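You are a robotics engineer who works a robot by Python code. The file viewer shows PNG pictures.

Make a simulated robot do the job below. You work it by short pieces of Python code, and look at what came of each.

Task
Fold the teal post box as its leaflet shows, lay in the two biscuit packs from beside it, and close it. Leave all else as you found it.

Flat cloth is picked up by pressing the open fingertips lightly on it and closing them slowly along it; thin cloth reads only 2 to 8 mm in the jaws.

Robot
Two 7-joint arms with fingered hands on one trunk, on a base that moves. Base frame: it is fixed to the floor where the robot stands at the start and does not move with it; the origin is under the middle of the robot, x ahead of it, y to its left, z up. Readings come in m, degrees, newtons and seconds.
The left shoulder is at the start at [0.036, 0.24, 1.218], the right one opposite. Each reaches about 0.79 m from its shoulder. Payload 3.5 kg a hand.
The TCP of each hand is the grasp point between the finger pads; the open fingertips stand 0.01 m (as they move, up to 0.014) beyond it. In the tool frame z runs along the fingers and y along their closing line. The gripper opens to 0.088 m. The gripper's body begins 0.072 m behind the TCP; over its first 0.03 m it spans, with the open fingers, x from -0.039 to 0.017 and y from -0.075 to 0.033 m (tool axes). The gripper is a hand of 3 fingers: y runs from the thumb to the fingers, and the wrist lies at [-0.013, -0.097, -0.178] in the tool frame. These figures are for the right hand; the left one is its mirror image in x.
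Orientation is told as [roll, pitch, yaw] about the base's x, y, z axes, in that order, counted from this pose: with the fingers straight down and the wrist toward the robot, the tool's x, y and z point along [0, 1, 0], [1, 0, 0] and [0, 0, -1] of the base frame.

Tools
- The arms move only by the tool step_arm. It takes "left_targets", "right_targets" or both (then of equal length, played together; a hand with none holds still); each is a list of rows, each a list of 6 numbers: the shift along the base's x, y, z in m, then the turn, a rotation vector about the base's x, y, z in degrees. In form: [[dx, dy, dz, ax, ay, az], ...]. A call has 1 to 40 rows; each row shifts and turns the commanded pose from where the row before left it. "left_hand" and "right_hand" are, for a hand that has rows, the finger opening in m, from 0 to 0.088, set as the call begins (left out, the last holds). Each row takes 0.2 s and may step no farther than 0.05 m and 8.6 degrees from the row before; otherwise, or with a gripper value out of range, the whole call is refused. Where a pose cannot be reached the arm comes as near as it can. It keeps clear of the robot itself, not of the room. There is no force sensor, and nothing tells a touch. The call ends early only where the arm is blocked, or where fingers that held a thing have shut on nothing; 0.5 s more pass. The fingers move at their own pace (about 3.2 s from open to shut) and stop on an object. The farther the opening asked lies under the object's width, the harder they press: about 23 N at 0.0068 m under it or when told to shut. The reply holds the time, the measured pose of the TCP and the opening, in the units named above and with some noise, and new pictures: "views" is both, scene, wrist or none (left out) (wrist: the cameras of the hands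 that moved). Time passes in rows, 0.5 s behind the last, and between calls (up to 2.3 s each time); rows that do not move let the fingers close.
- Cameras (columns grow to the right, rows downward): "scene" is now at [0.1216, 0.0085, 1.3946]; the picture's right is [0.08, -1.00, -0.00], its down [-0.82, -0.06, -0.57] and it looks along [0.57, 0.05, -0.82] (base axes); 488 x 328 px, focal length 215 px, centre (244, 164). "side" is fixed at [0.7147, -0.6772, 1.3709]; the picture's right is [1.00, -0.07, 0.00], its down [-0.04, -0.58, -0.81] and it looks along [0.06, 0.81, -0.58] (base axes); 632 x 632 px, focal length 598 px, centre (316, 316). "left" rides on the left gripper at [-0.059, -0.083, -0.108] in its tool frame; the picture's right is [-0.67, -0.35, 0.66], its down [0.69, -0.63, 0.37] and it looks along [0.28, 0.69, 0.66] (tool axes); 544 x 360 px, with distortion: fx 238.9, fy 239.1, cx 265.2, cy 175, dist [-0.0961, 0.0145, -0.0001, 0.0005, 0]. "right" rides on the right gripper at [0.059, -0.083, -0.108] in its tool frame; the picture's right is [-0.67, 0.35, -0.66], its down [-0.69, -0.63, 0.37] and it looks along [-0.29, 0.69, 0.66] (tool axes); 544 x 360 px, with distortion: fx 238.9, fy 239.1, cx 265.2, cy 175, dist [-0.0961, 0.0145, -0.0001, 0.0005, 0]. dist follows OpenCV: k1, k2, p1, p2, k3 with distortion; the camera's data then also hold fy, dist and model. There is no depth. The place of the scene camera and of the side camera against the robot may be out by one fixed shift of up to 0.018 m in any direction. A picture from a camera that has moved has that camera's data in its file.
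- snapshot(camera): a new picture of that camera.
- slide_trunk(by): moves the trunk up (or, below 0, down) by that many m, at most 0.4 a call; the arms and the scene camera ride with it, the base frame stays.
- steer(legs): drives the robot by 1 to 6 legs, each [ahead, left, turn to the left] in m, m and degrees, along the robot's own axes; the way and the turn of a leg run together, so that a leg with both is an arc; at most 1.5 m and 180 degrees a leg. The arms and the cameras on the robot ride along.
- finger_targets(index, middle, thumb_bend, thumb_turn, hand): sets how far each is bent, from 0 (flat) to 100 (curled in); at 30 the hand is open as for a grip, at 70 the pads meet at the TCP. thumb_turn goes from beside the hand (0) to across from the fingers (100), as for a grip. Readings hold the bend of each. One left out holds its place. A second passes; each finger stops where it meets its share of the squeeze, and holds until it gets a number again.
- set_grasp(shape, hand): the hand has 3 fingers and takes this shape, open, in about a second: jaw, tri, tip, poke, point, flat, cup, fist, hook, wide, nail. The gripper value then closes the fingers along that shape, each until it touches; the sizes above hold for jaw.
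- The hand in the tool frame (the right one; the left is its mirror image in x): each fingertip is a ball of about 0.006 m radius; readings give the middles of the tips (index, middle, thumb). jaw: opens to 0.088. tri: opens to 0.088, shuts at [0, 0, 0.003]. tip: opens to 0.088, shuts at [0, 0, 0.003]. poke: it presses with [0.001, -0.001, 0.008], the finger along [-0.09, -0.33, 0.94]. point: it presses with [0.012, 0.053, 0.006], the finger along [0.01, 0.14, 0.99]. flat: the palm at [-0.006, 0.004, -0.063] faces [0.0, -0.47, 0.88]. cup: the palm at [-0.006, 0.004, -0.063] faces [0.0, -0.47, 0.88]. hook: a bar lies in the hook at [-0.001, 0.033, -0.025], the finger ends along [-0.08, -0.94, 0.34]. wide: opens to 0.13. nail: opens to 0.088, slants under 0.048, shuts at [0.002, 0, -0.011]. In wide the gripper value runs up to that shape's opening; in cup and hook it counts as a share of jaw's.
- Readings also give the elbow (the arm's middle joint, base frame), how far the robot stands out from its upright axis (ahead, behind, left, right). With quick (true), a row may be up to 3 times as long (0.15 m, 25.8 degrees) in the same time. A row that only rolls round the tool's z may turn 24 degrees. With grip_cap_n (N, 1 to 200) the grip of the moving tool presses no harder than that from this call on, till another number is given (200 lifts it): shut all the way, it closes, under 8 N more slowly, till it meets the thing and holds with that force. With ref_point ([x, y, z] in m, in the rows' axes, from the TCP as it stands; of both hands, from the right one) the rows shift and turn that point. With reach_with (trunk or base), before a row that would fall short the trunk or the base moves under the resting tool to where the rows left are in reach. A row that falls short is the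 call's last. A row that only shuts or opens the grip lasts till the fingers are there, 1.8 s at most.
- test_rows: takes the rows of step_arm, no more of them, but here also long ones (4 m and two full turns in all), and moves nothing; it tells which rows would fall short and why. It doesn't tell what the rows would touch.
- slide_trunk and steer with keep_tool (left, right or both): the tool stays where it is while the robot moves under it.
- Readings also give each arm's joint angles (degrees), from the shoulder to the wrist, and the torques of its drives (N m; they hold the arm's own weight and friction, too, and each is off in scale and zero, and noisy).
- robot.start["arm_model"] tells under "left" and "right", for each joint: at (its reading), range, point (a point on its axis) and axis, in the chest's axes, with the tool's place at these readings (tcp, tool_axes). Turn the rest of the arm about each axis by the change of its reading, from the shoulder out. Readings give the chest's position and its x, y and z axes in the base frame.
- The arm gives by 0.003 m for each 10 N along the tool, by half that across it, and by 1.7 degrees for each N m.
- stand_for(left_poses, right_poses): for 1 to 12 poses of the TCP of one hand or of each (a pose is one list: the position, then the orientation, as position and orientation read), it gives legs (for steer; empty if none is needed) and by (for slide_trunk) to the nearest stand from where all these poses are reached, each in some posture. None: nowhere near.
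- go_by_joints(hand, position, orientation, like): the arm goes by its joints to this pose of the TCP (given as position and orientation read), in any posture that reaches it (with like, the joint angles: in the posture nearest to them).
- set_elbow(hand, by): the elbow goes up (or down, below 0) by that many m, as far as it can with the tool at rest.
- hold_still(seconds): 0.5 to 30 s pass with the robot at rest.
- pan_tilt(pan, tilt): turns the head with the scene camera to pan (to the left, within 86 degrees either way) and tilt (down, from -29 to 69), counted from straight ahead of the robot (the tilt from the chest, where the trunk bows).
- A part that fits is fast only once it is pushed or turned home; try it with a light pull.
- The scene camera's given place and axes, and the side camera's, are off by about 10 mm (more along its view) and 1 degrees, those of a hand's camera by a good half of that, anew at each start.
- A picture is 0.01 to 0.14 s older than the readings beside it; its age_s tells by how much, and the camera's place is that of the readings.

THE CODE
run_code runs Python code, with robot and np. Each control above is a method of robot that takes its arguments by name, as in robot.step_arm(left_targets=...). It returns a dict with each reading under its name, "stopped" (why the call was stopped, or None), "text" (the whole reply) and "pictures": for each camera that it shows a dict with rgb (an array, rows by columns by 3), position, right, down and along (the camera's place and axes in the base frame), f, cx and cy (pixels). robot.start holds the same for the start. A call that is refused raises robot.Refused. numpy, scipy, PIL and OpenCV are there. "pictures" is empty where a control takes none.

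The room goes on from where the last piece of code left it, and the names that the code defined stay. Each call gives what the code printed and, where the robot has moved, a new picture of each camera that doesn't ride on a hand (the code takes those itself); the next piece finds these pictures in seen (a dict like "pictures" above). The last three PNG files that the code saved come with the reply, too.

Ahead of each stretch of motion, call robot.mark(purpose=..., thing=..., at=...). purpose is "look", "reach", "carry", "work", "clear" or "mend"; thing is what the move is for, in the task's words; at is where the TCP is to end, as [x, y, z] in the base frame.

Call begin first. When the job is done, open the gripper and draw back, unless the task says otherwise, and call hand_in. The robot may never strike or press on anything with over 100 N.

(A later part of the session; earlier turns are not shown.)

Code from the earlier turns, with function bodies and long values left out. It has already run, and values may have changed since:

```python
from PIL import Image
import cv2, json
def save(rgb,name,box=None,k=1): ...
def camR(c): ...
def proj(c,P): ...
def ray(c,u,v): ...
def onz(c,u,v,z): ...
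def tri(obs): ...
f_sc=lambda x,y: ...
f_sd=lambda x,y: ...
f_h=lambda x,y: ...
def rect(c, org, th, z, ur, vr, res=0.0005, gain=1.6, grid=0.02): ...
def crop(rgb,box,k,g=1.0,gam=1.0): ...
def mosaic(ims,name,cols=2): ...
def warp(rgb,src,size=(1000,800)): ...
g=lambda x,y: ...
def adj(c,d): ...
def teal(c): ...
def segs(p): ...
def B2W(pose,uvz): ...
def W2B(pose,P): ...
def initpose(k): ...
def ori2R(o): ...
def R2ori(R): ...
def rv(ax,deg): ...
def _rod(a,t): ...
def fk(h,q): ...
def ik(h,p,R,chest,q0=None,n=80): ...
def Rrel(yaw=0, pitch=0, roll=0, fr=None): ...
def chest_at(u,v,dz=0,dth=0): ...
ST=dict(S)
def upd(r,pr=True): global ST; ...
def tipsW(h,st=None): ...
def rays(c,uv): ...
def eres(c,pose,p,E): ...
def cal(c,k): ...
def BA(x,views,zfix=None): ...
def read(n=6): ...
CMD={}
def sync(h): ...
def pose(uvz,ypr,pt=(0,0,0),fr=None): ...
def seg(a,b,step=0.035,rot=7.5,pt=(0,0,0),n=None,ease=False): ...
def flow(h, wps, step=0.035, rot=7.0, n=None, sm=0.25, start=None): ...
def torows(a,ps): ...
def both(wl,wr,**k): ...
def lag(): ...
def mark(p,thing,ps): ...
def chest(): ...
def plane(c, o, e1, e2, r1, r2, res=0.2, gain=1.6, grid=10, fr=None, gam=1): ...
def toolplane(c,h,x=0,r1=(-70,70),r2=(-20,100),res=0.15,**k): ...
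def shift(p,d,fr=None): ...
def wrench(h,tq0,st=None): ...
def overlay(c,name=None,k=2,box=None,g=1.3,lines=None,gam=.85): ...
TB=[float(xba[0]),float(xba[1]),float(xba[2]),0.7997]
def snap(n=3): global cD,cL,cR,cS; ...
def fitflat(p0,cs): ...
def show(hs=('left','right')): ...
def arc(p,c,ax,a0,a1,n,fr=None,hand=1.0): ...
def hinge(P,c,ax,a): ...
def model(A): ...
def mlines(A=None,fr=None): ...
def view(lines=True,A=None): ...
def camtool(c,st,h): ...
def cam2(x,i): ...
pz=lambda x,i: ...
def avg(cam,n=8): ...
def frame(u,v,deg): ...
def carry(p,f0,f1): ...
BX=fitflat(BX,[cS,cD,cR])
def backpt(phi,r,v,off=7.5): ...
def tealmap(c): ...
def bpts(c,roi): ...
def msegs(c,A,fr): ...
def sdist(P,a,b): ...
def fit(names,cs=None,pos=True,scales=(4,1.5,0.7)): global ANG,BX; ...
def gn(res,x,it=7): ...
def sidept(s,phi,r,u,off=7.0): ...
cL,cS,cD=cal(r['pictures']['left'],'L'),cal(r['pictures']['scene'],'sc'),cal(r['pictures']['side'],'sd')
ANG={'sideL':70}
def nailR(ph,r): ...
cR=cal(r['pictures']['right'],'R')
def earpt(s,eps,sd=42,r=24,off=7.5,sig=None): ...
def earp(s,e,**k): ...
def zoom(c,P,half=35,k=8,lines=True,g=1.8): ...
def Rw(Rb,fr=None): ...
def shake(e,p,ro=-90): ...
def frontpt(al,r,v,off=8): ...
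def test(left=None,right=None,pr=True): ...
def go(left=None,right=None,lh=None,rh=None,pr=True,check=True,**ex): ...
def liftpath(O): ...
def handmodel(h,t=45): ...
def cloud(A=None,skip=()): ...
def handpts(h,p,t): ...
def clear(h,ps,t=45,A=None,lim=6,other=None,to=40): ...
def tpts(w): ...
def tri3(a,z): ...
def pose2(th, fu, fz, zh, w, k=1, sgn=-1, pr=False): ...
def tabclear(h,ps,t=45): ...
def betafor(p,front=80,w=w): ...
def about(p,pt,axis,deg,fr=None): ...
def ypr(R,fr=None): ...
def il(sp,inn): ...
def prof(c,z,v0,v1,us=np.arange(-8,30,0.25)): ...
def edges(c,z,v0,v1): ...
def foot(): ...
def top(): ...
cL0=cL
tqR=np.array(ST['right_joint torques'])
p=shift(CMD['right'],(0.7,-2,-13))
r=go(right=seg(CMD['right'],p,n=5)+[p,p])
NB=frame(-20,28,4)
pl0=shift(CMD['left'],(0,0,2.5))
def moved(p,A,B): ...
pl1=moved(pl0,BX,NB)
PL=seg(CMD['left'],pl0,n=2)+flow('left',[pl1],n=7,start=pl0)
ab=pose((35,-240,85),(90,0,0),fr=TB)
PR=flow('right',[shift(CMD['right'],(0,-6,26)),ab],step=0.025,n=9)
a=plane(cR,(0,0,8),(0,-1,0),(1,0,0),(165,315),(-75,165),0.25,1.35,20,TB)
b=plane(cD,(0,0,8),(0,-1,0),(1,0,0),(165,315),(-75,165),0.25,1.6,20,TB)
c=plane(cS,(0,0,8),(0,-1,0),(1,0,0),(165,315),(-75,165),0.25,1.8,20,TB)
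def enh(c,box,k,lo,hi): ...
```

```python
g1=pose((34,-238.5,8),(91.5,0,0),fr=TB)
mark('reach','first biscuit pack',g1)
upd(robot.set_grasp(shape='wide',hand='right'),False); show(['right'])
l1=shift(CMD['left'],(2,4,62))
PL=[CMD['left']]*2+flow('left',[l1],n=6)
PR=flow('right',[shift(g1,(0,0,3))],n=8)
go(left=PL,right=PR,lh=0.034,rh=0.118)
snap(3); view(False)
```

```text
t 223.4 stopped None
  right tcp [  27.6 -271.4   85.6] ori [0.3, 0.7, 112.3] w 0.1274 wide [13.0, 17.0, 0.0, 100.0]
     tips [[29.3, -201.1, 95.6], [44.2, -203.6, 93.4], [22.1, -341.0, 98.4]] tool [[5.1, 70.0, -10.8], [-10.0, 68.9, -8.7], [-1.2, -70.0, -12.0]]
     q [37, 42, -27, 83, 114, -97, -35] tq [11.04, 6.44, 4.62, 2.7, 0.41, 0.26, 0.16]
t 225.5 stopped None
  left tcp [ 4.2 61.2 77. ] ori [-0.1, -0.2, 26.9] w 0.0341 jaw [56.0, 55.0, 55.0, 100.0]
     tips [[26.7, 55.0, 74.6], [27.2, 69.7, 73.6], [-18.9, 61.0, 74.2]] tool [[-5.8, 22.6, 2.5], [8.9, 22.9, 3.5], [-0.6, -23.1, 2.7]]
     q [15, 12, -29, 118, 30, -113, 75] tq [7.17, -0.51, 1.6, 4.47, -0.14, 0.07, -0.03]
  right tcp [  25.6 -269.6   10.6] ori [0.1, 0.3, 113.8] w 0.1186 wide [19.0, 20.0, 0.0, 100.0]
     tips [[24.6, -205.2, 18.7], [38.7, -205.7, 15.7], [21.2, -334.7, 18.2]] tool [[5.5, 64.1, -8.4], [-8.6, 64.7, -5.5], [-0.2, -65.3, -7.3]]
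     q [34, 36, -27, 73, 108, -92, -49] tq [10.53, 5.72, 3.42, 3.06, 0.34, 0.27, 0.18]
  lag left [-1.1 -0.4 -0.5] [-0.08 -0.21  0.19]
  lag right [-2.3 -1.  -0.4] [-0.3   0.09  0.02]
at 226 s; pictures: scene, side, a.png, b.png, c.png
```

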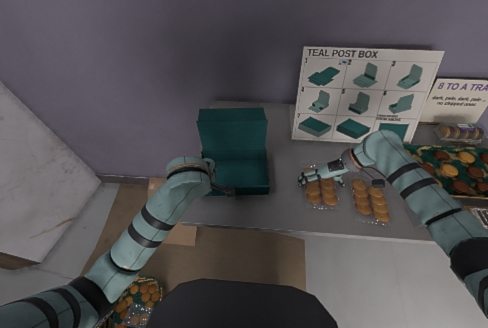

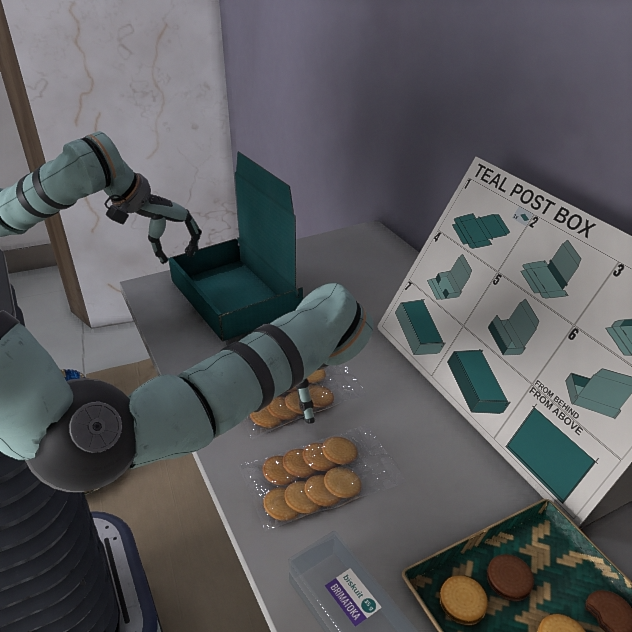

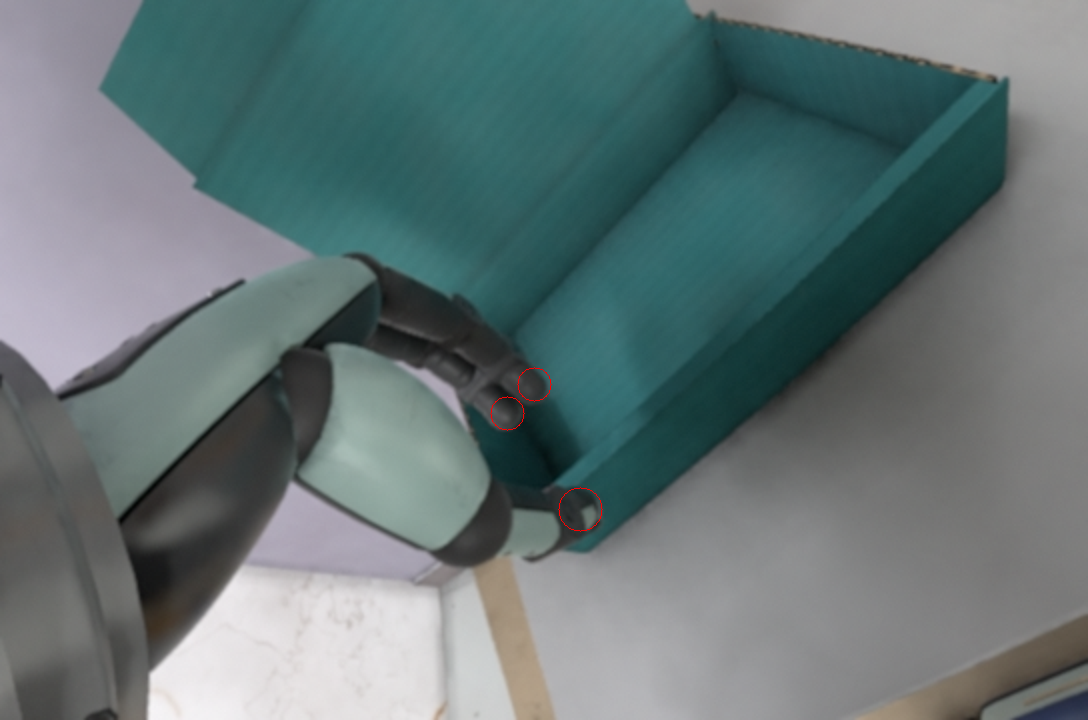

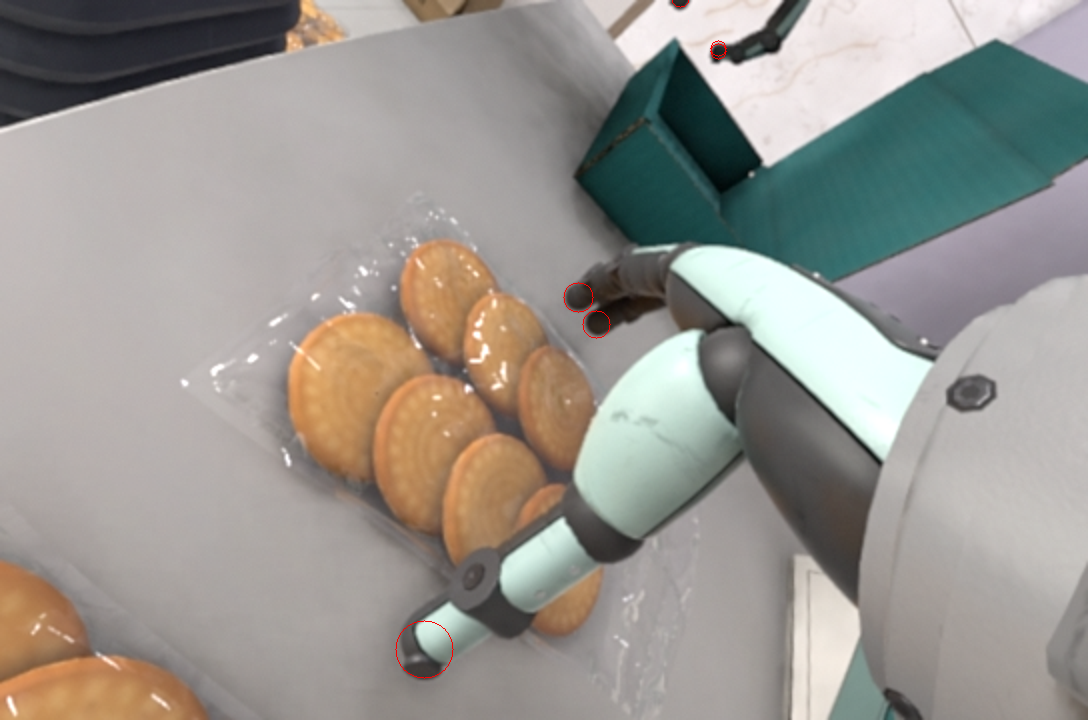

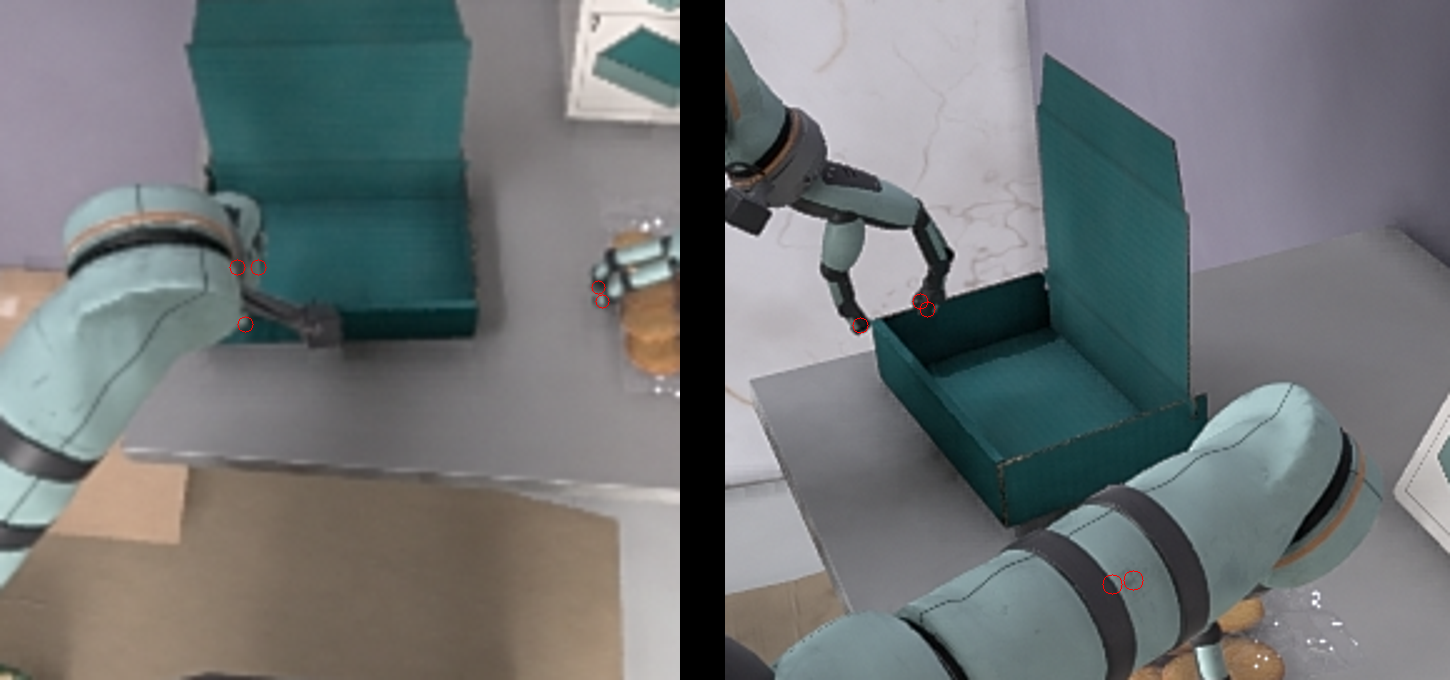

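```python
fit(['lid','front','sideL','sideR'])
def lidH(): 
    b=np.radians(ANG['back']); return np.array([136.5+48.8*np.cos(b),0,0.8+48.8*np.sin(b)])
def lidax(al):
    a=np.radians(al); return np.array([-np.cos(a),0,np.sin(a)]),np.array([np.sin(a),0,np.cos(a)])
def lidpt(al,rho,v,off=0):
    d,n=lidax(al); return lidH()+rho*d+off*n+np.array([0,v,0])
def Rw(Rb): return rv([0,0,1],np.degrees(BX[2]))@Rb
def lidR(al,psi=15,tilt=10):
    d,n=lidax(al); z=np.array([0,-1,0])*np.cos(np.radians(psi))-d*np.sin(np.radians(psi)); t=np.radians(tilt)
    return Rw(tri3(n*np.cos(t)+z*np.sin(t),z))
def lidP(al,v=82,rho=106,psi=15,tilt=10): return pose(tuple(lidpt(al,rho,v)),lidR(al,psi,tilt))
al0=180-ANG['back']-ANG['lid']; print(al0)
wait=lidP(al0,135,118)
PL=flow('left',[wait],rot=7); print(len(PL))
S=PL+seg(wait,lidP(al0),n=3)+[lidP(a) for a in np.linspace(al0,12,13)[1:]]
test(left=S); clear('left',S,t=[23]*(len(PL)+3)+[8]*12,A=[ANG]*(len(PL)+3)+[dict(ANG,lid=180-ANG['back']-a,tuck=0 if a>27 else 108) for a in np.linspace(al0,12,13)[1:]],lim=10); tabclear('left',S)
```

```text
fit {'sideL': 89.6, 'back': 87.7, 'sideR': 91.3, 'earR': 89.0, 'earL': 88.0, 'lid': 0.8, 'front': 91.0, 'spine': 90.0} box [-18.4  26.4] 5.78 moved [ 1.4 -0.2  0.2] [325, 266, 132, 209]
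91.5
14
29 rows: every row is in reach
0 idx [34 59 79] thb [-12  66  80] []
1 idx [42 63 85] thb [-4 70 86] []
2 idx [51 68 91] thb [ 5 75 92] []
3 idx [61 73 98] thb [16 81 99] []
4 idx [ 72  79 106] thb [ 27  86 106] []
5 idx [ 84  85 114] thb [ 38  93 114] []
6 idx [ 95  91 122] thb [ 50  99 122] []
7 idx [107  97 130] thb [ 62 105 130] []
8 idx [118 103 138] thb [ 73 112 138] []
9 idx [129 108 146] thb [ 84 118 146] ['idx[19]-lid 7']
10 idx [140 114 153] thb [ 94 124 152] ['idx[20]-lid 7']
11 idx [149 119 160] thb [104 129 159] []
12 idx [157 123 165] thb [112 133 164] []
13 idx [164 127 170] thb [119 137 169] []
14 idx [164 109 166] thb [118 119 165] []
15 idx [164  92 162] thb [118 102 161] []
16 idx [163  74 158] thb [118  84 157] []
17 idx [136  77 159] thb [121  81 154] ['idx[20]-lid 1', 'mid[20]-lid 0', 'thb[20]-lid 1']
18 idx [123  77 158] thb [109  81 152] ['idx[20]-lid 0', 'mid[20]-lid 1', 'thb[20]-lid 1']
19 idx [111  77 156] thb [ 97  81 147] ['idx[20]-lid 0', 'mid[20]-lid 1', 'thb[20]-lid 1']
20 idx [ 99  77 152] thb [ 86  81 142] ['idx[20]-lid 0', 'mid[20]-lid 1', 'thb[20]-lid 1']
21 idx [ 87  77 147] thb [ 76  81 135] ['idx[20]-lid 1', 'mid[20]-lid 0', 'thb[20]-lid 1']
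22 idx [ 76  77 140] thb [ 66  81 128] ['idx[20]-lid 0', 'mid[20]-lid 1', 'thb[20]-lid 1']
23 idx [ 66  77 132] thb [ 58  81 119] ['idx[20]-lid 0', 'mid[20]-lid 1', 'thb[20]-lid 1']
24 idx [ 57  77 124] thb [ 50  81 109] ['idx[20]-lid 1', 'mid[20]-lid 0', 'thb[20]-lid 1']
25 idx [ 49  77 114] thb [44 81 98] ['idx[20]-lid 0', 'mid[20]-lid 1', 'thb[20]-lid 1']
26 idx [ 42  77 103] thb [39 81 87] ['idx[20]-lid 0', 'mid[20]-lid 1', 'thb[20]-lid 1', 'thb[13]-tuck 4']
27 idx [37 77 92] thb [36 81 76] ['idx[20]-lid 1', 'mid[20]-lid 0', 'thb[20]-lid 1', 'thb[13]-tuck 4', 'flg-z -12']
28 idx [33 77 80] thb [33 81 64] ['idx[20]-lid 1', 'mid[20]-lid 0', 'thb[20]-lid 1', 'thb[13]-tuck 4', 'thb[11]-sideL 2', 'thb[10]-inner 9', 'flg-z -30', 'cam-z 1']
table [138, 142, 146, 149, 152, 155, 157, 160, 163, 165, 168, 170, 172, 174, 164, 156, 149, 152, 149, 141, 132, 122, 111, 100, 88, 76, 58, 37, 21]
at 226 s; pictures: scene, side
```

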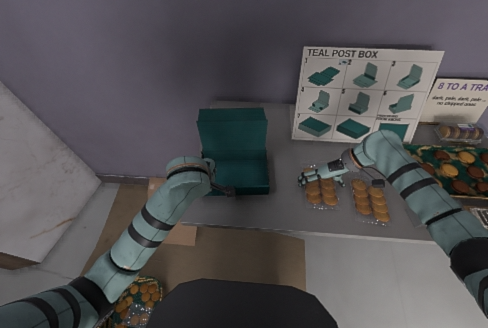

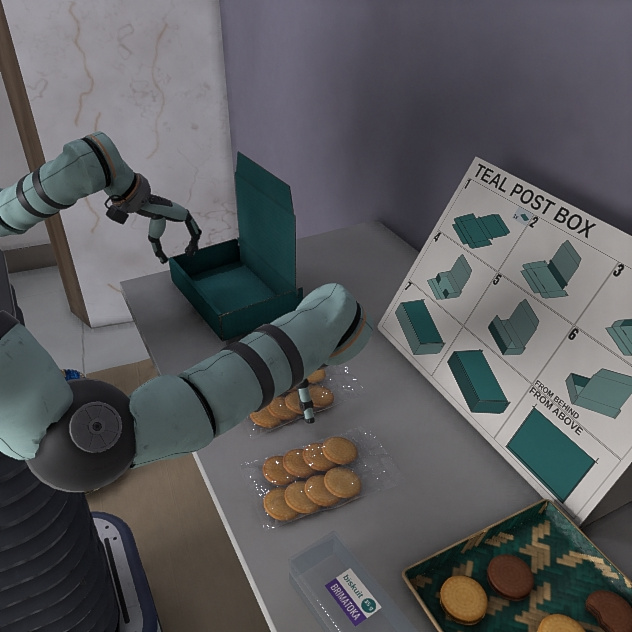

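```python
PL=flow('left',[wait],rot=7); N=len(PL); PL=[shift(p,(0,14*np.sin(np.pi*(i+1)/N),0)) for i,p in enumerate(PL)]
g=shift(g1,(1,0,-1))
PR=[g]*8+flow('right',[shift(g,(0,0,35))],n=6,start=g)
mark('carry','first biscuit pack',pose((68,-8,12),(0,0,0)))
go(left=PL,right=PR,rh=0.075,grip_cap_n=12)
snap(3); view(False)
```

```text
t 228.9 stopped None
  left tcp [141.5 134.3 167.4] ori [-75.6, 4.1, 18.5] w 0.0341 jaw [56.0, 55.0, 55.0, 100.0]
     tips [[163.4, 126.7, 170.8], [163.1, 129.5, 156.3], [118.3, 135.4, 169.0]] tool [[-5.8, 22.6, 2.5], [8.9, 22.9, 3.5], [-0.6, -23.1, 2.7]]
     q [27, 21, 11, 76, 109, -81, 36] tq [10.88, 6.2, 1.69, 4.97, 0.41, 0.38, -0.02]
  right tcp [  24.2 -267.9   42.6] ori [0.2, 0.3, 113.8] w 0.0612 wide [45.0, 38.0, 43.0, 99.0]
     tips [[21.3, -233.8, 39.0], [35.6, -227.7, 38.8], [21.7, -304.4, 41.3]] tool [[5.5, 33.8, 3.4], [-8.3, 41.0, 3.6], [-0.2, -36.6, 1.5]]
     q [35, 38, -26, 77, 110, -96, -43] tq [11.08, 5.64, 4.35, 2.72, 0.48, 0.23, 0.12]
  lag left [-0.  -0.7 -0.1] [-0.13  0.05  0.12]
  lag right [-2.3  0.7  0.6] [-0.31  0.19  0.02]
at 229 s; pictures: scene, side, a.png, b.png, c.png
```

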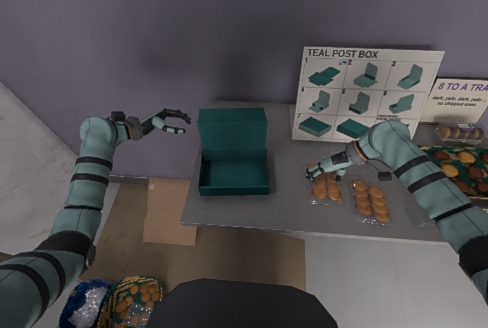

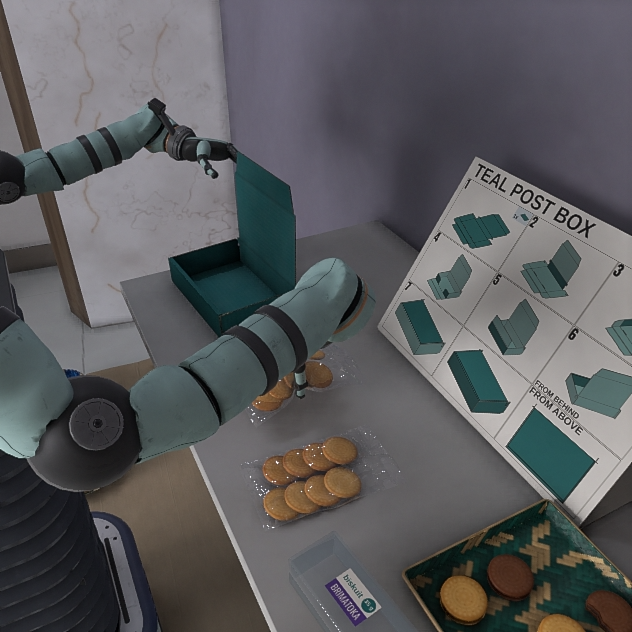

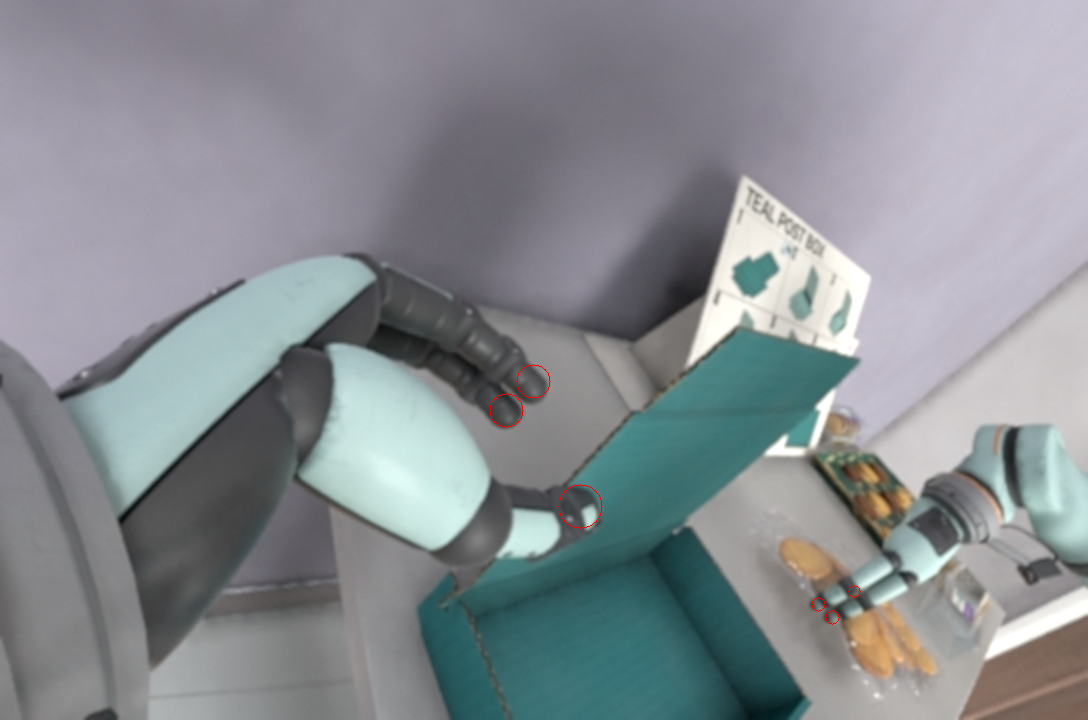

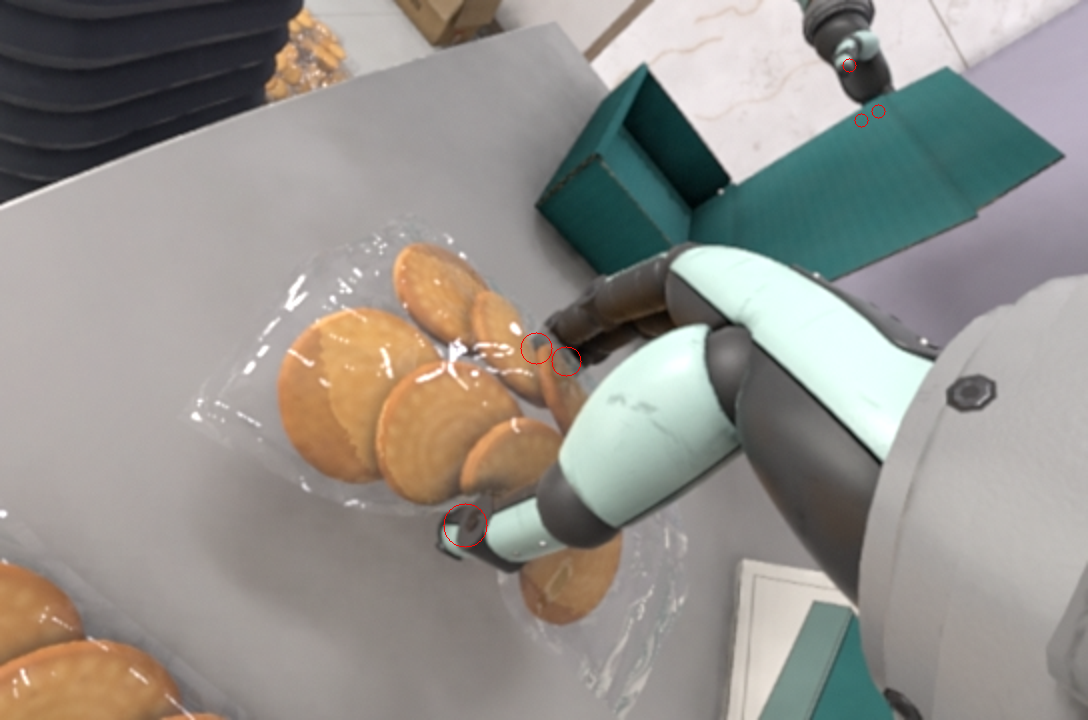

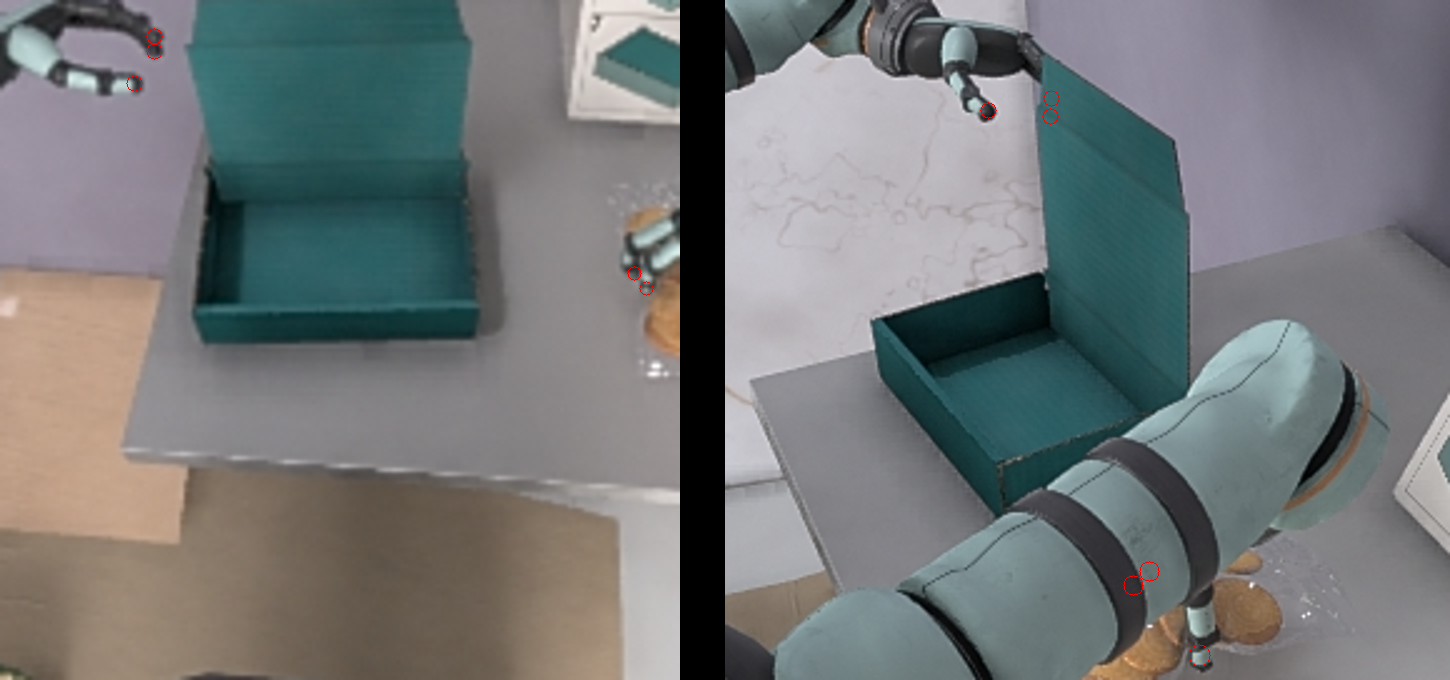

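```python
W=[pose((25,-255,88),(78,0,0)),pose((38,-120,98),(28,0,0)),pose((68,10,88),(0,0,0))]
PR=flow('right',W,step=0.028,rot=6.5); print(len(PR))
go(right=PR,grip_cap_n=9)
snap(3); view(False)
mosaic([plane(c,(0,0,75),(0,-1,0),(1,0,0),(-130,130),(-10,150),0.3,1.8,20) for c in (cL,cR,cD,cS)],'a.png')
```

```text
18
t 233.9 stopped None
  right tcp [65.1  9.1 86.5] ori [0.3, 0.6, 27.9] w 0.061 wide [45.0, 38.0, 43.0, 99.0]
     tips [[98.9, 14.6, 82.8], [106.0, 0.7, 82.4], [28.5, 9.0, 85.4]] tool [[5.5, 33.8, 3.4], [-8.3, 41.0, 3.6], [-0.2, -36.6, 1.5]]
     q [48, 4, -49, 84, 38, -103, 89] tq [10.82, -1.45, 3.16, 3.41, -0.24, 0.11, 0.13]
  lag left [ 0.1  0.  -0.5] [-0.13  0.05  0.12]
  lag right [-2.8 -1.2 -1.5] [ 0.24  0.63 -0.17]
at 234 s; pictures: scene, side, b.png, c.png, a.png
```

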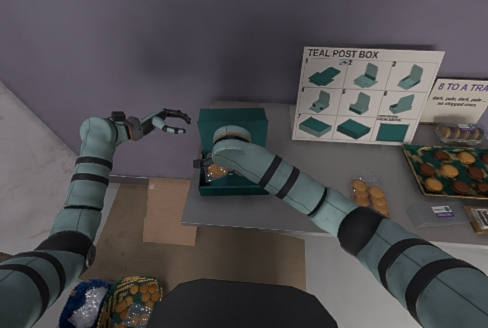

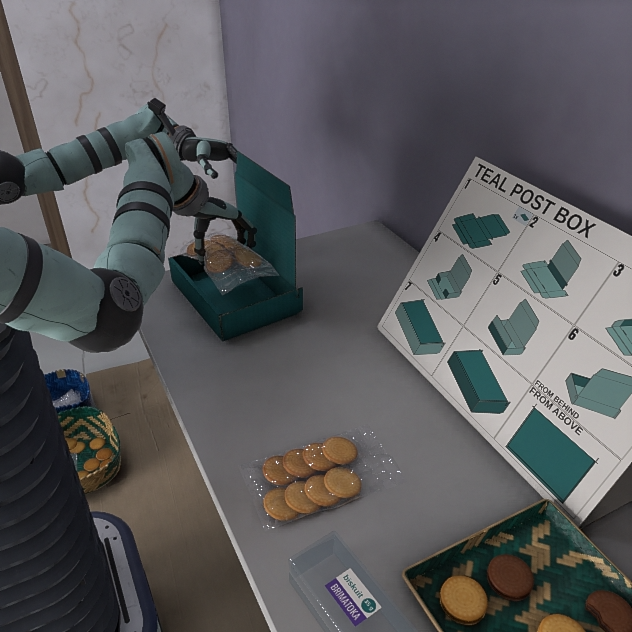

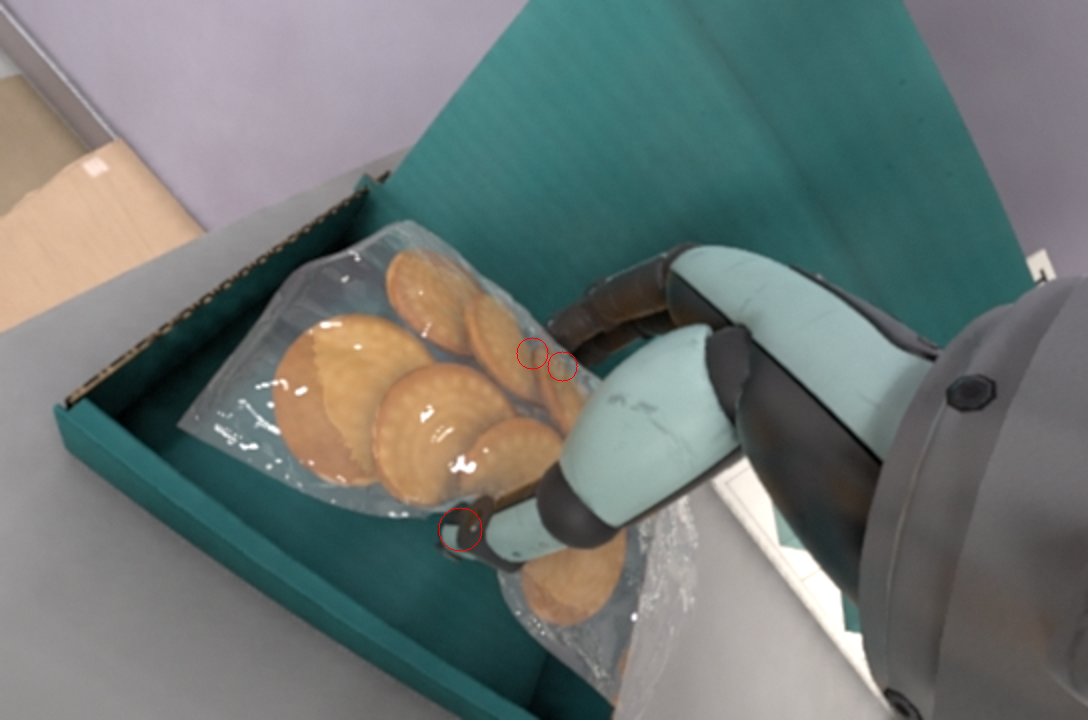

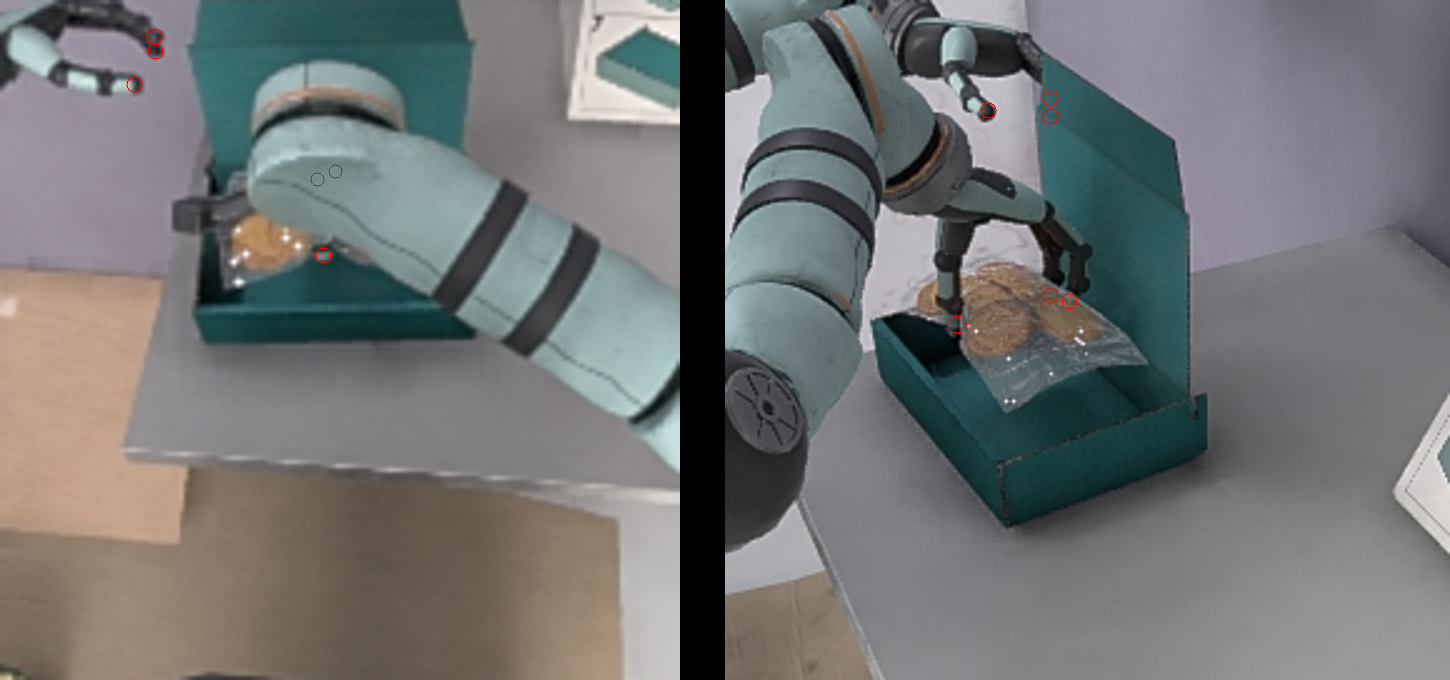

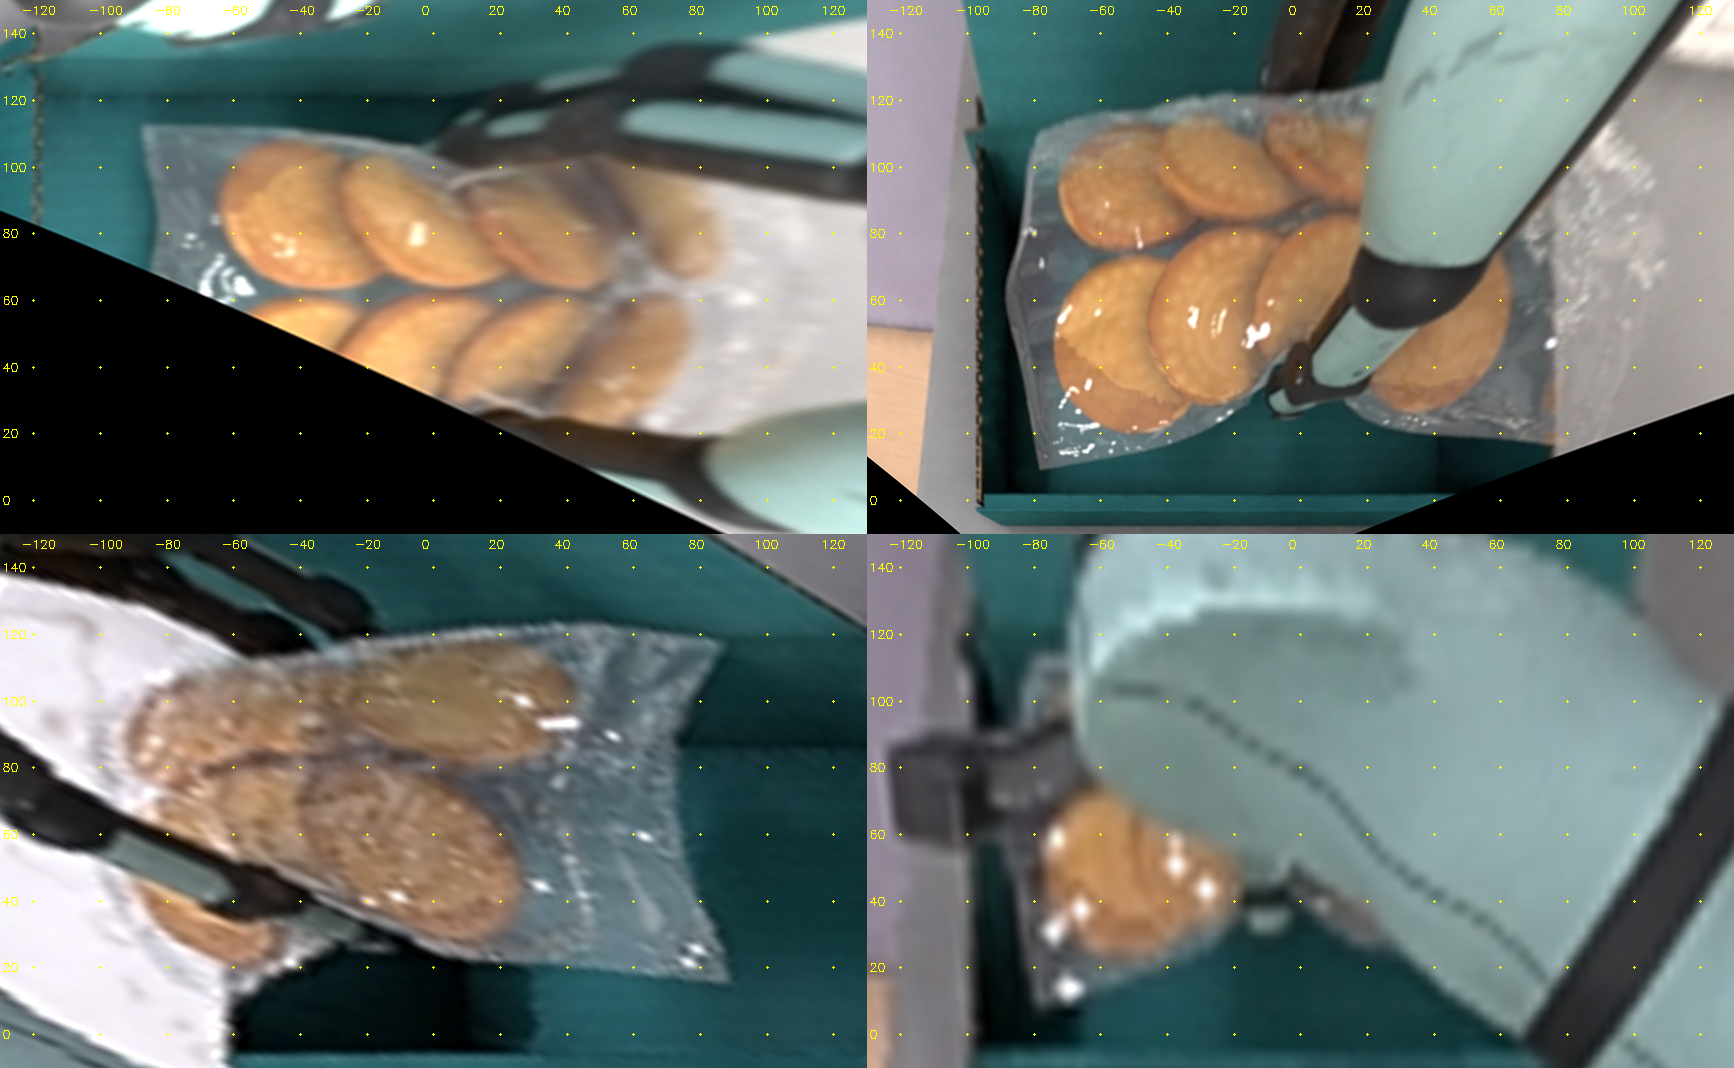

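```python
d=pose((75,10,13),(-2,0,0))
mark('carry','first biscuit pack',d); go(right=flow('right',[d],n=7))
up=pose((70,0,78),(2,0,0))
mark('clear','first biscuit pack',up)
go(right=[d]*5+flow('right',[shift(d,(-1,0,40)),up],n=7,start=d),rh=0.096)
snap(3); fit(['lid']); view(False)
mosaic([plane(c,(0,0,8),(0,-1,0),(1,0,0),(305,470),(-110,130),0.3,1.7,20,TB) for c in (cD,cS)],'a.png')
```

```text
t 235.8 stopped None
  right tcp [71.3  9.  13.3] ori [0.3, 0.3, 26.0] w 0.061 wide [45.0, 38.0, 43.0, 99.0]
     tips [[105.2, 13.3, 9.8], [111.9, -0.7, 9.4], [34.7, 10.1, 12.0]] tool [[5.5, 33.8, 3.4], [-8.3, 41.0, 3.6], [-0.2, -36.6, 1.5]]
     q [46, 2, -54, 71, 29, -87, 88] tq [10.11, -1.27, 2.68, 3.4, -0.11, 0.06, 0.14]
  lag left [-0.1  0.2 -0.4] [-0.13  0.05  0.12]
  lag right [-3.6 -1.4  0.3] [ 0.28  0.32 -0.07]
t 239.0 stopped None
  right tcp [67.7 -1.1 76.9] ori [0.1, 0.5, 30.0] w 0.0934 wide [27.0, 27.0, 38.0, 97.0]
     tips [[121.5, 5.9, 77.0], [121.5, -7.6, 75.7], [13.3, -2.5, 78.6]] tool [[5.2, 54.0, -0.6], [-8.3, 53.6, 0.7], [0.4, -54.4, -1.2]]
     q [47, 6, -49, 84, 38, -99, 85] tq [10.55, -0.71, 3.35, 3.71, -0.2, 0.1, 0.11]
  lag left [ 0.1  0.1 -0.6] [-0.23 -0.04  0.13]
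  lag right [-2.2 -1.3 -1.1] [ 0.03  0.51 -0.07]
fit {'sideL': 89.6, 'back': 87.7, 'sideR': 91.3, 'earR': 89.0, 'earL': 88.0, 'lid': 1.7, 'front': 91.0, 'spine': 90.0} box [-16.1  25.4] 6.05 moved [ 2.1 -1.2  0.3] [288, 643, 170, 301]
at 239 s; pictures: scene, side, b.png, c.png, a.png
```

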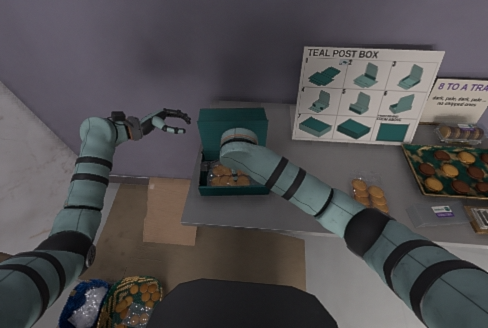

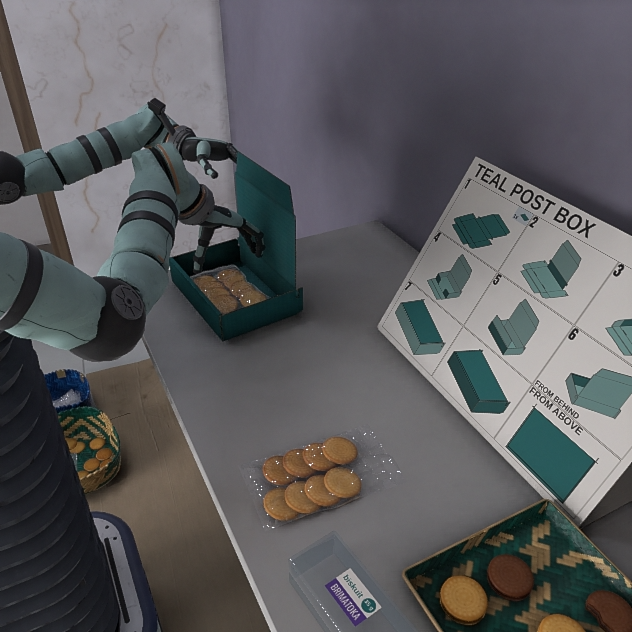

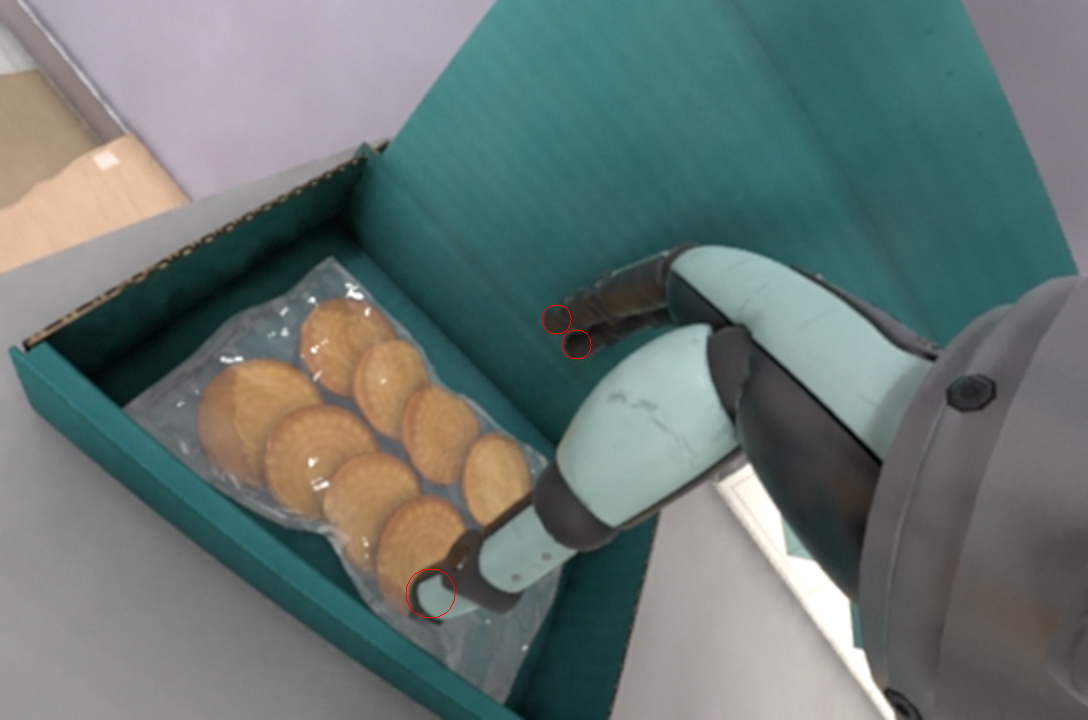

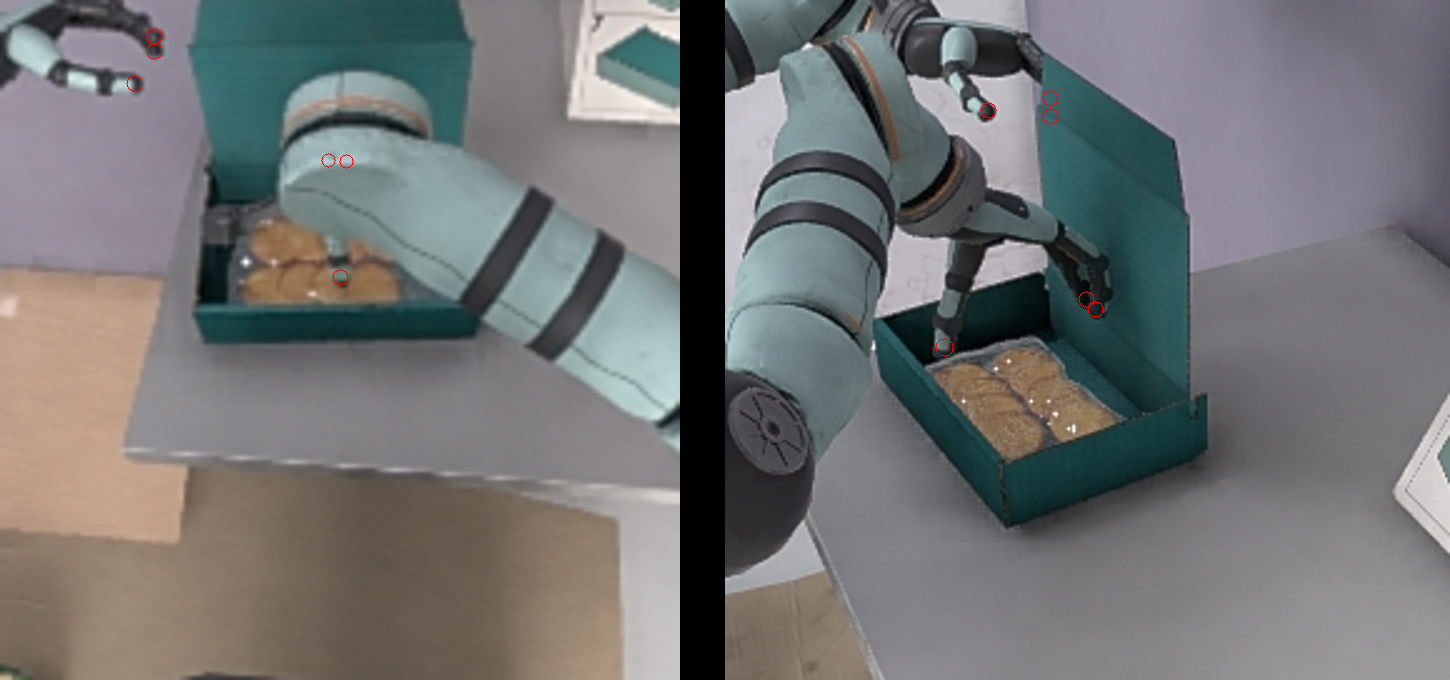

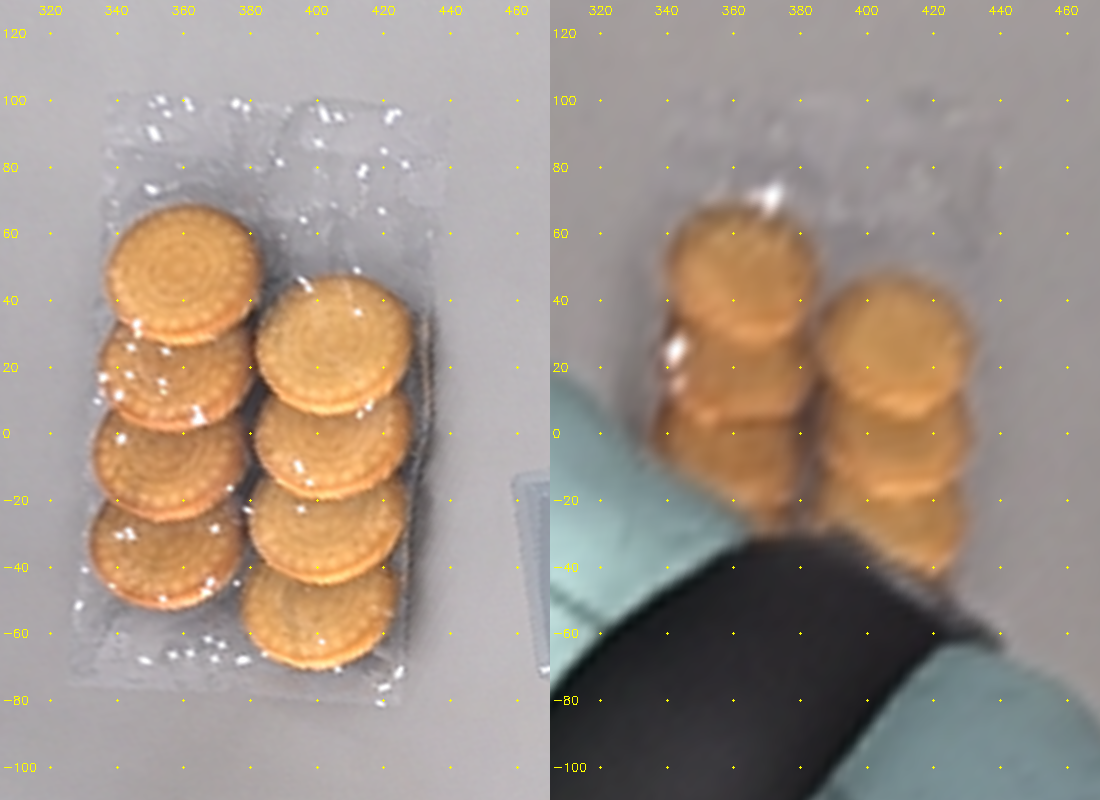

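```python
plane(cR,(0,0,10),(0,-1,0),(1,0,0),(-115,115),(-10,150),0.3,1.8,20).save('c.png')
g2=pose((4,-382,11),(86.7,0,0),fr=TB)
PR=flow('right',[pose((40,-130,92),(26,0,0)),pose((6,-372,72),(84,0,0),fr=TB),pose((4,-382,40),(86.7,0,0),fr=TB),g2],step=0.034,rot=6.5); print(len(PR))
print([W2B(TB,[p[0]])[0].round().tolist() for p in PR[-6:]]); clear('right',PR[:8],t=62,lim=10)
if test(right=PR):
    mark('reach','second biscuit pack',g2); go(right=PR,rh=0.113)
    snap(3); overlay(cR,'b.png',2,None,1.2); plane(cR,(0,0,8),(0,-1,0),(1,0,0),(305,470),(-110,130),0.3,1.4,20,TB).save('a.png'); print(W2B(TB,tipsW('right')))
```

```text
17
[[13.0, -314.0, 76.0], [9.0, -343.0, 74.0], [6.0, -368.0, 69.0], [5.0, -379.0, 50.0], [4.0, -382.0, 29.0], [4.0, -382.0, 11.0]]
0 idx [125  -7  77] thb [  2 -23  78] ['idx[20]-lid 7', 'mid[13]-lid 2']
1 idx [120 -24  79] thb [ -2 -48  80] ['mid[13]-lid 6']
2 idx [113 -43  82] thb [ -6 -77  83] []
3 idx [106 -65  85] thb [ -10 -109   86] []
4 idx [ 97 -89  88] thb [ -14 -143   89] []
5 idx [  87 -114   88] thb [ -18 -179   89] []
6 idx [  76 -140   85] thb [ -22 -217   86] []
7 idx [  64 -168   83] thb [ -25 -254   84] []
17 rows: every row is in reach
t 243.4 stopped None
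  right tcp [ -23.7 -409.7   10.7] ori [0.4, 0.5, 108.8] w 0.1126 wide [21.0, 22.0, 0.0, 100.0]
     tips [[-17.8, -347.4, 15.8], [-4.5, -350.7, 14.6], [-34.4, -471.3, 17.2]] tool [[4.6, 62.3, -5.6], [-9.1, 61.3, -4.5], [0.4, -62.6, -6.0]]
     q [30, 55, -34, 68, 126, -86, -65] tq [9.65, 9.11, 4.55, 1.69, 0.35, 0.14, 0.18]
  lag left [-1.  -0.5 -1. ] [-0.13  0.05  0.22]
  lag right [-0.5 -2.5 -0.3] [-0.48  0.43 -0.19]
[[   2.7271 -321.9828   15.7881]
 [  16.3323 -323.8234   14.6013]
 [  -0.6676 -446.8994   17.2487]]
at 243 s; pictures: scene, side, c.png, b.png, a.png
```

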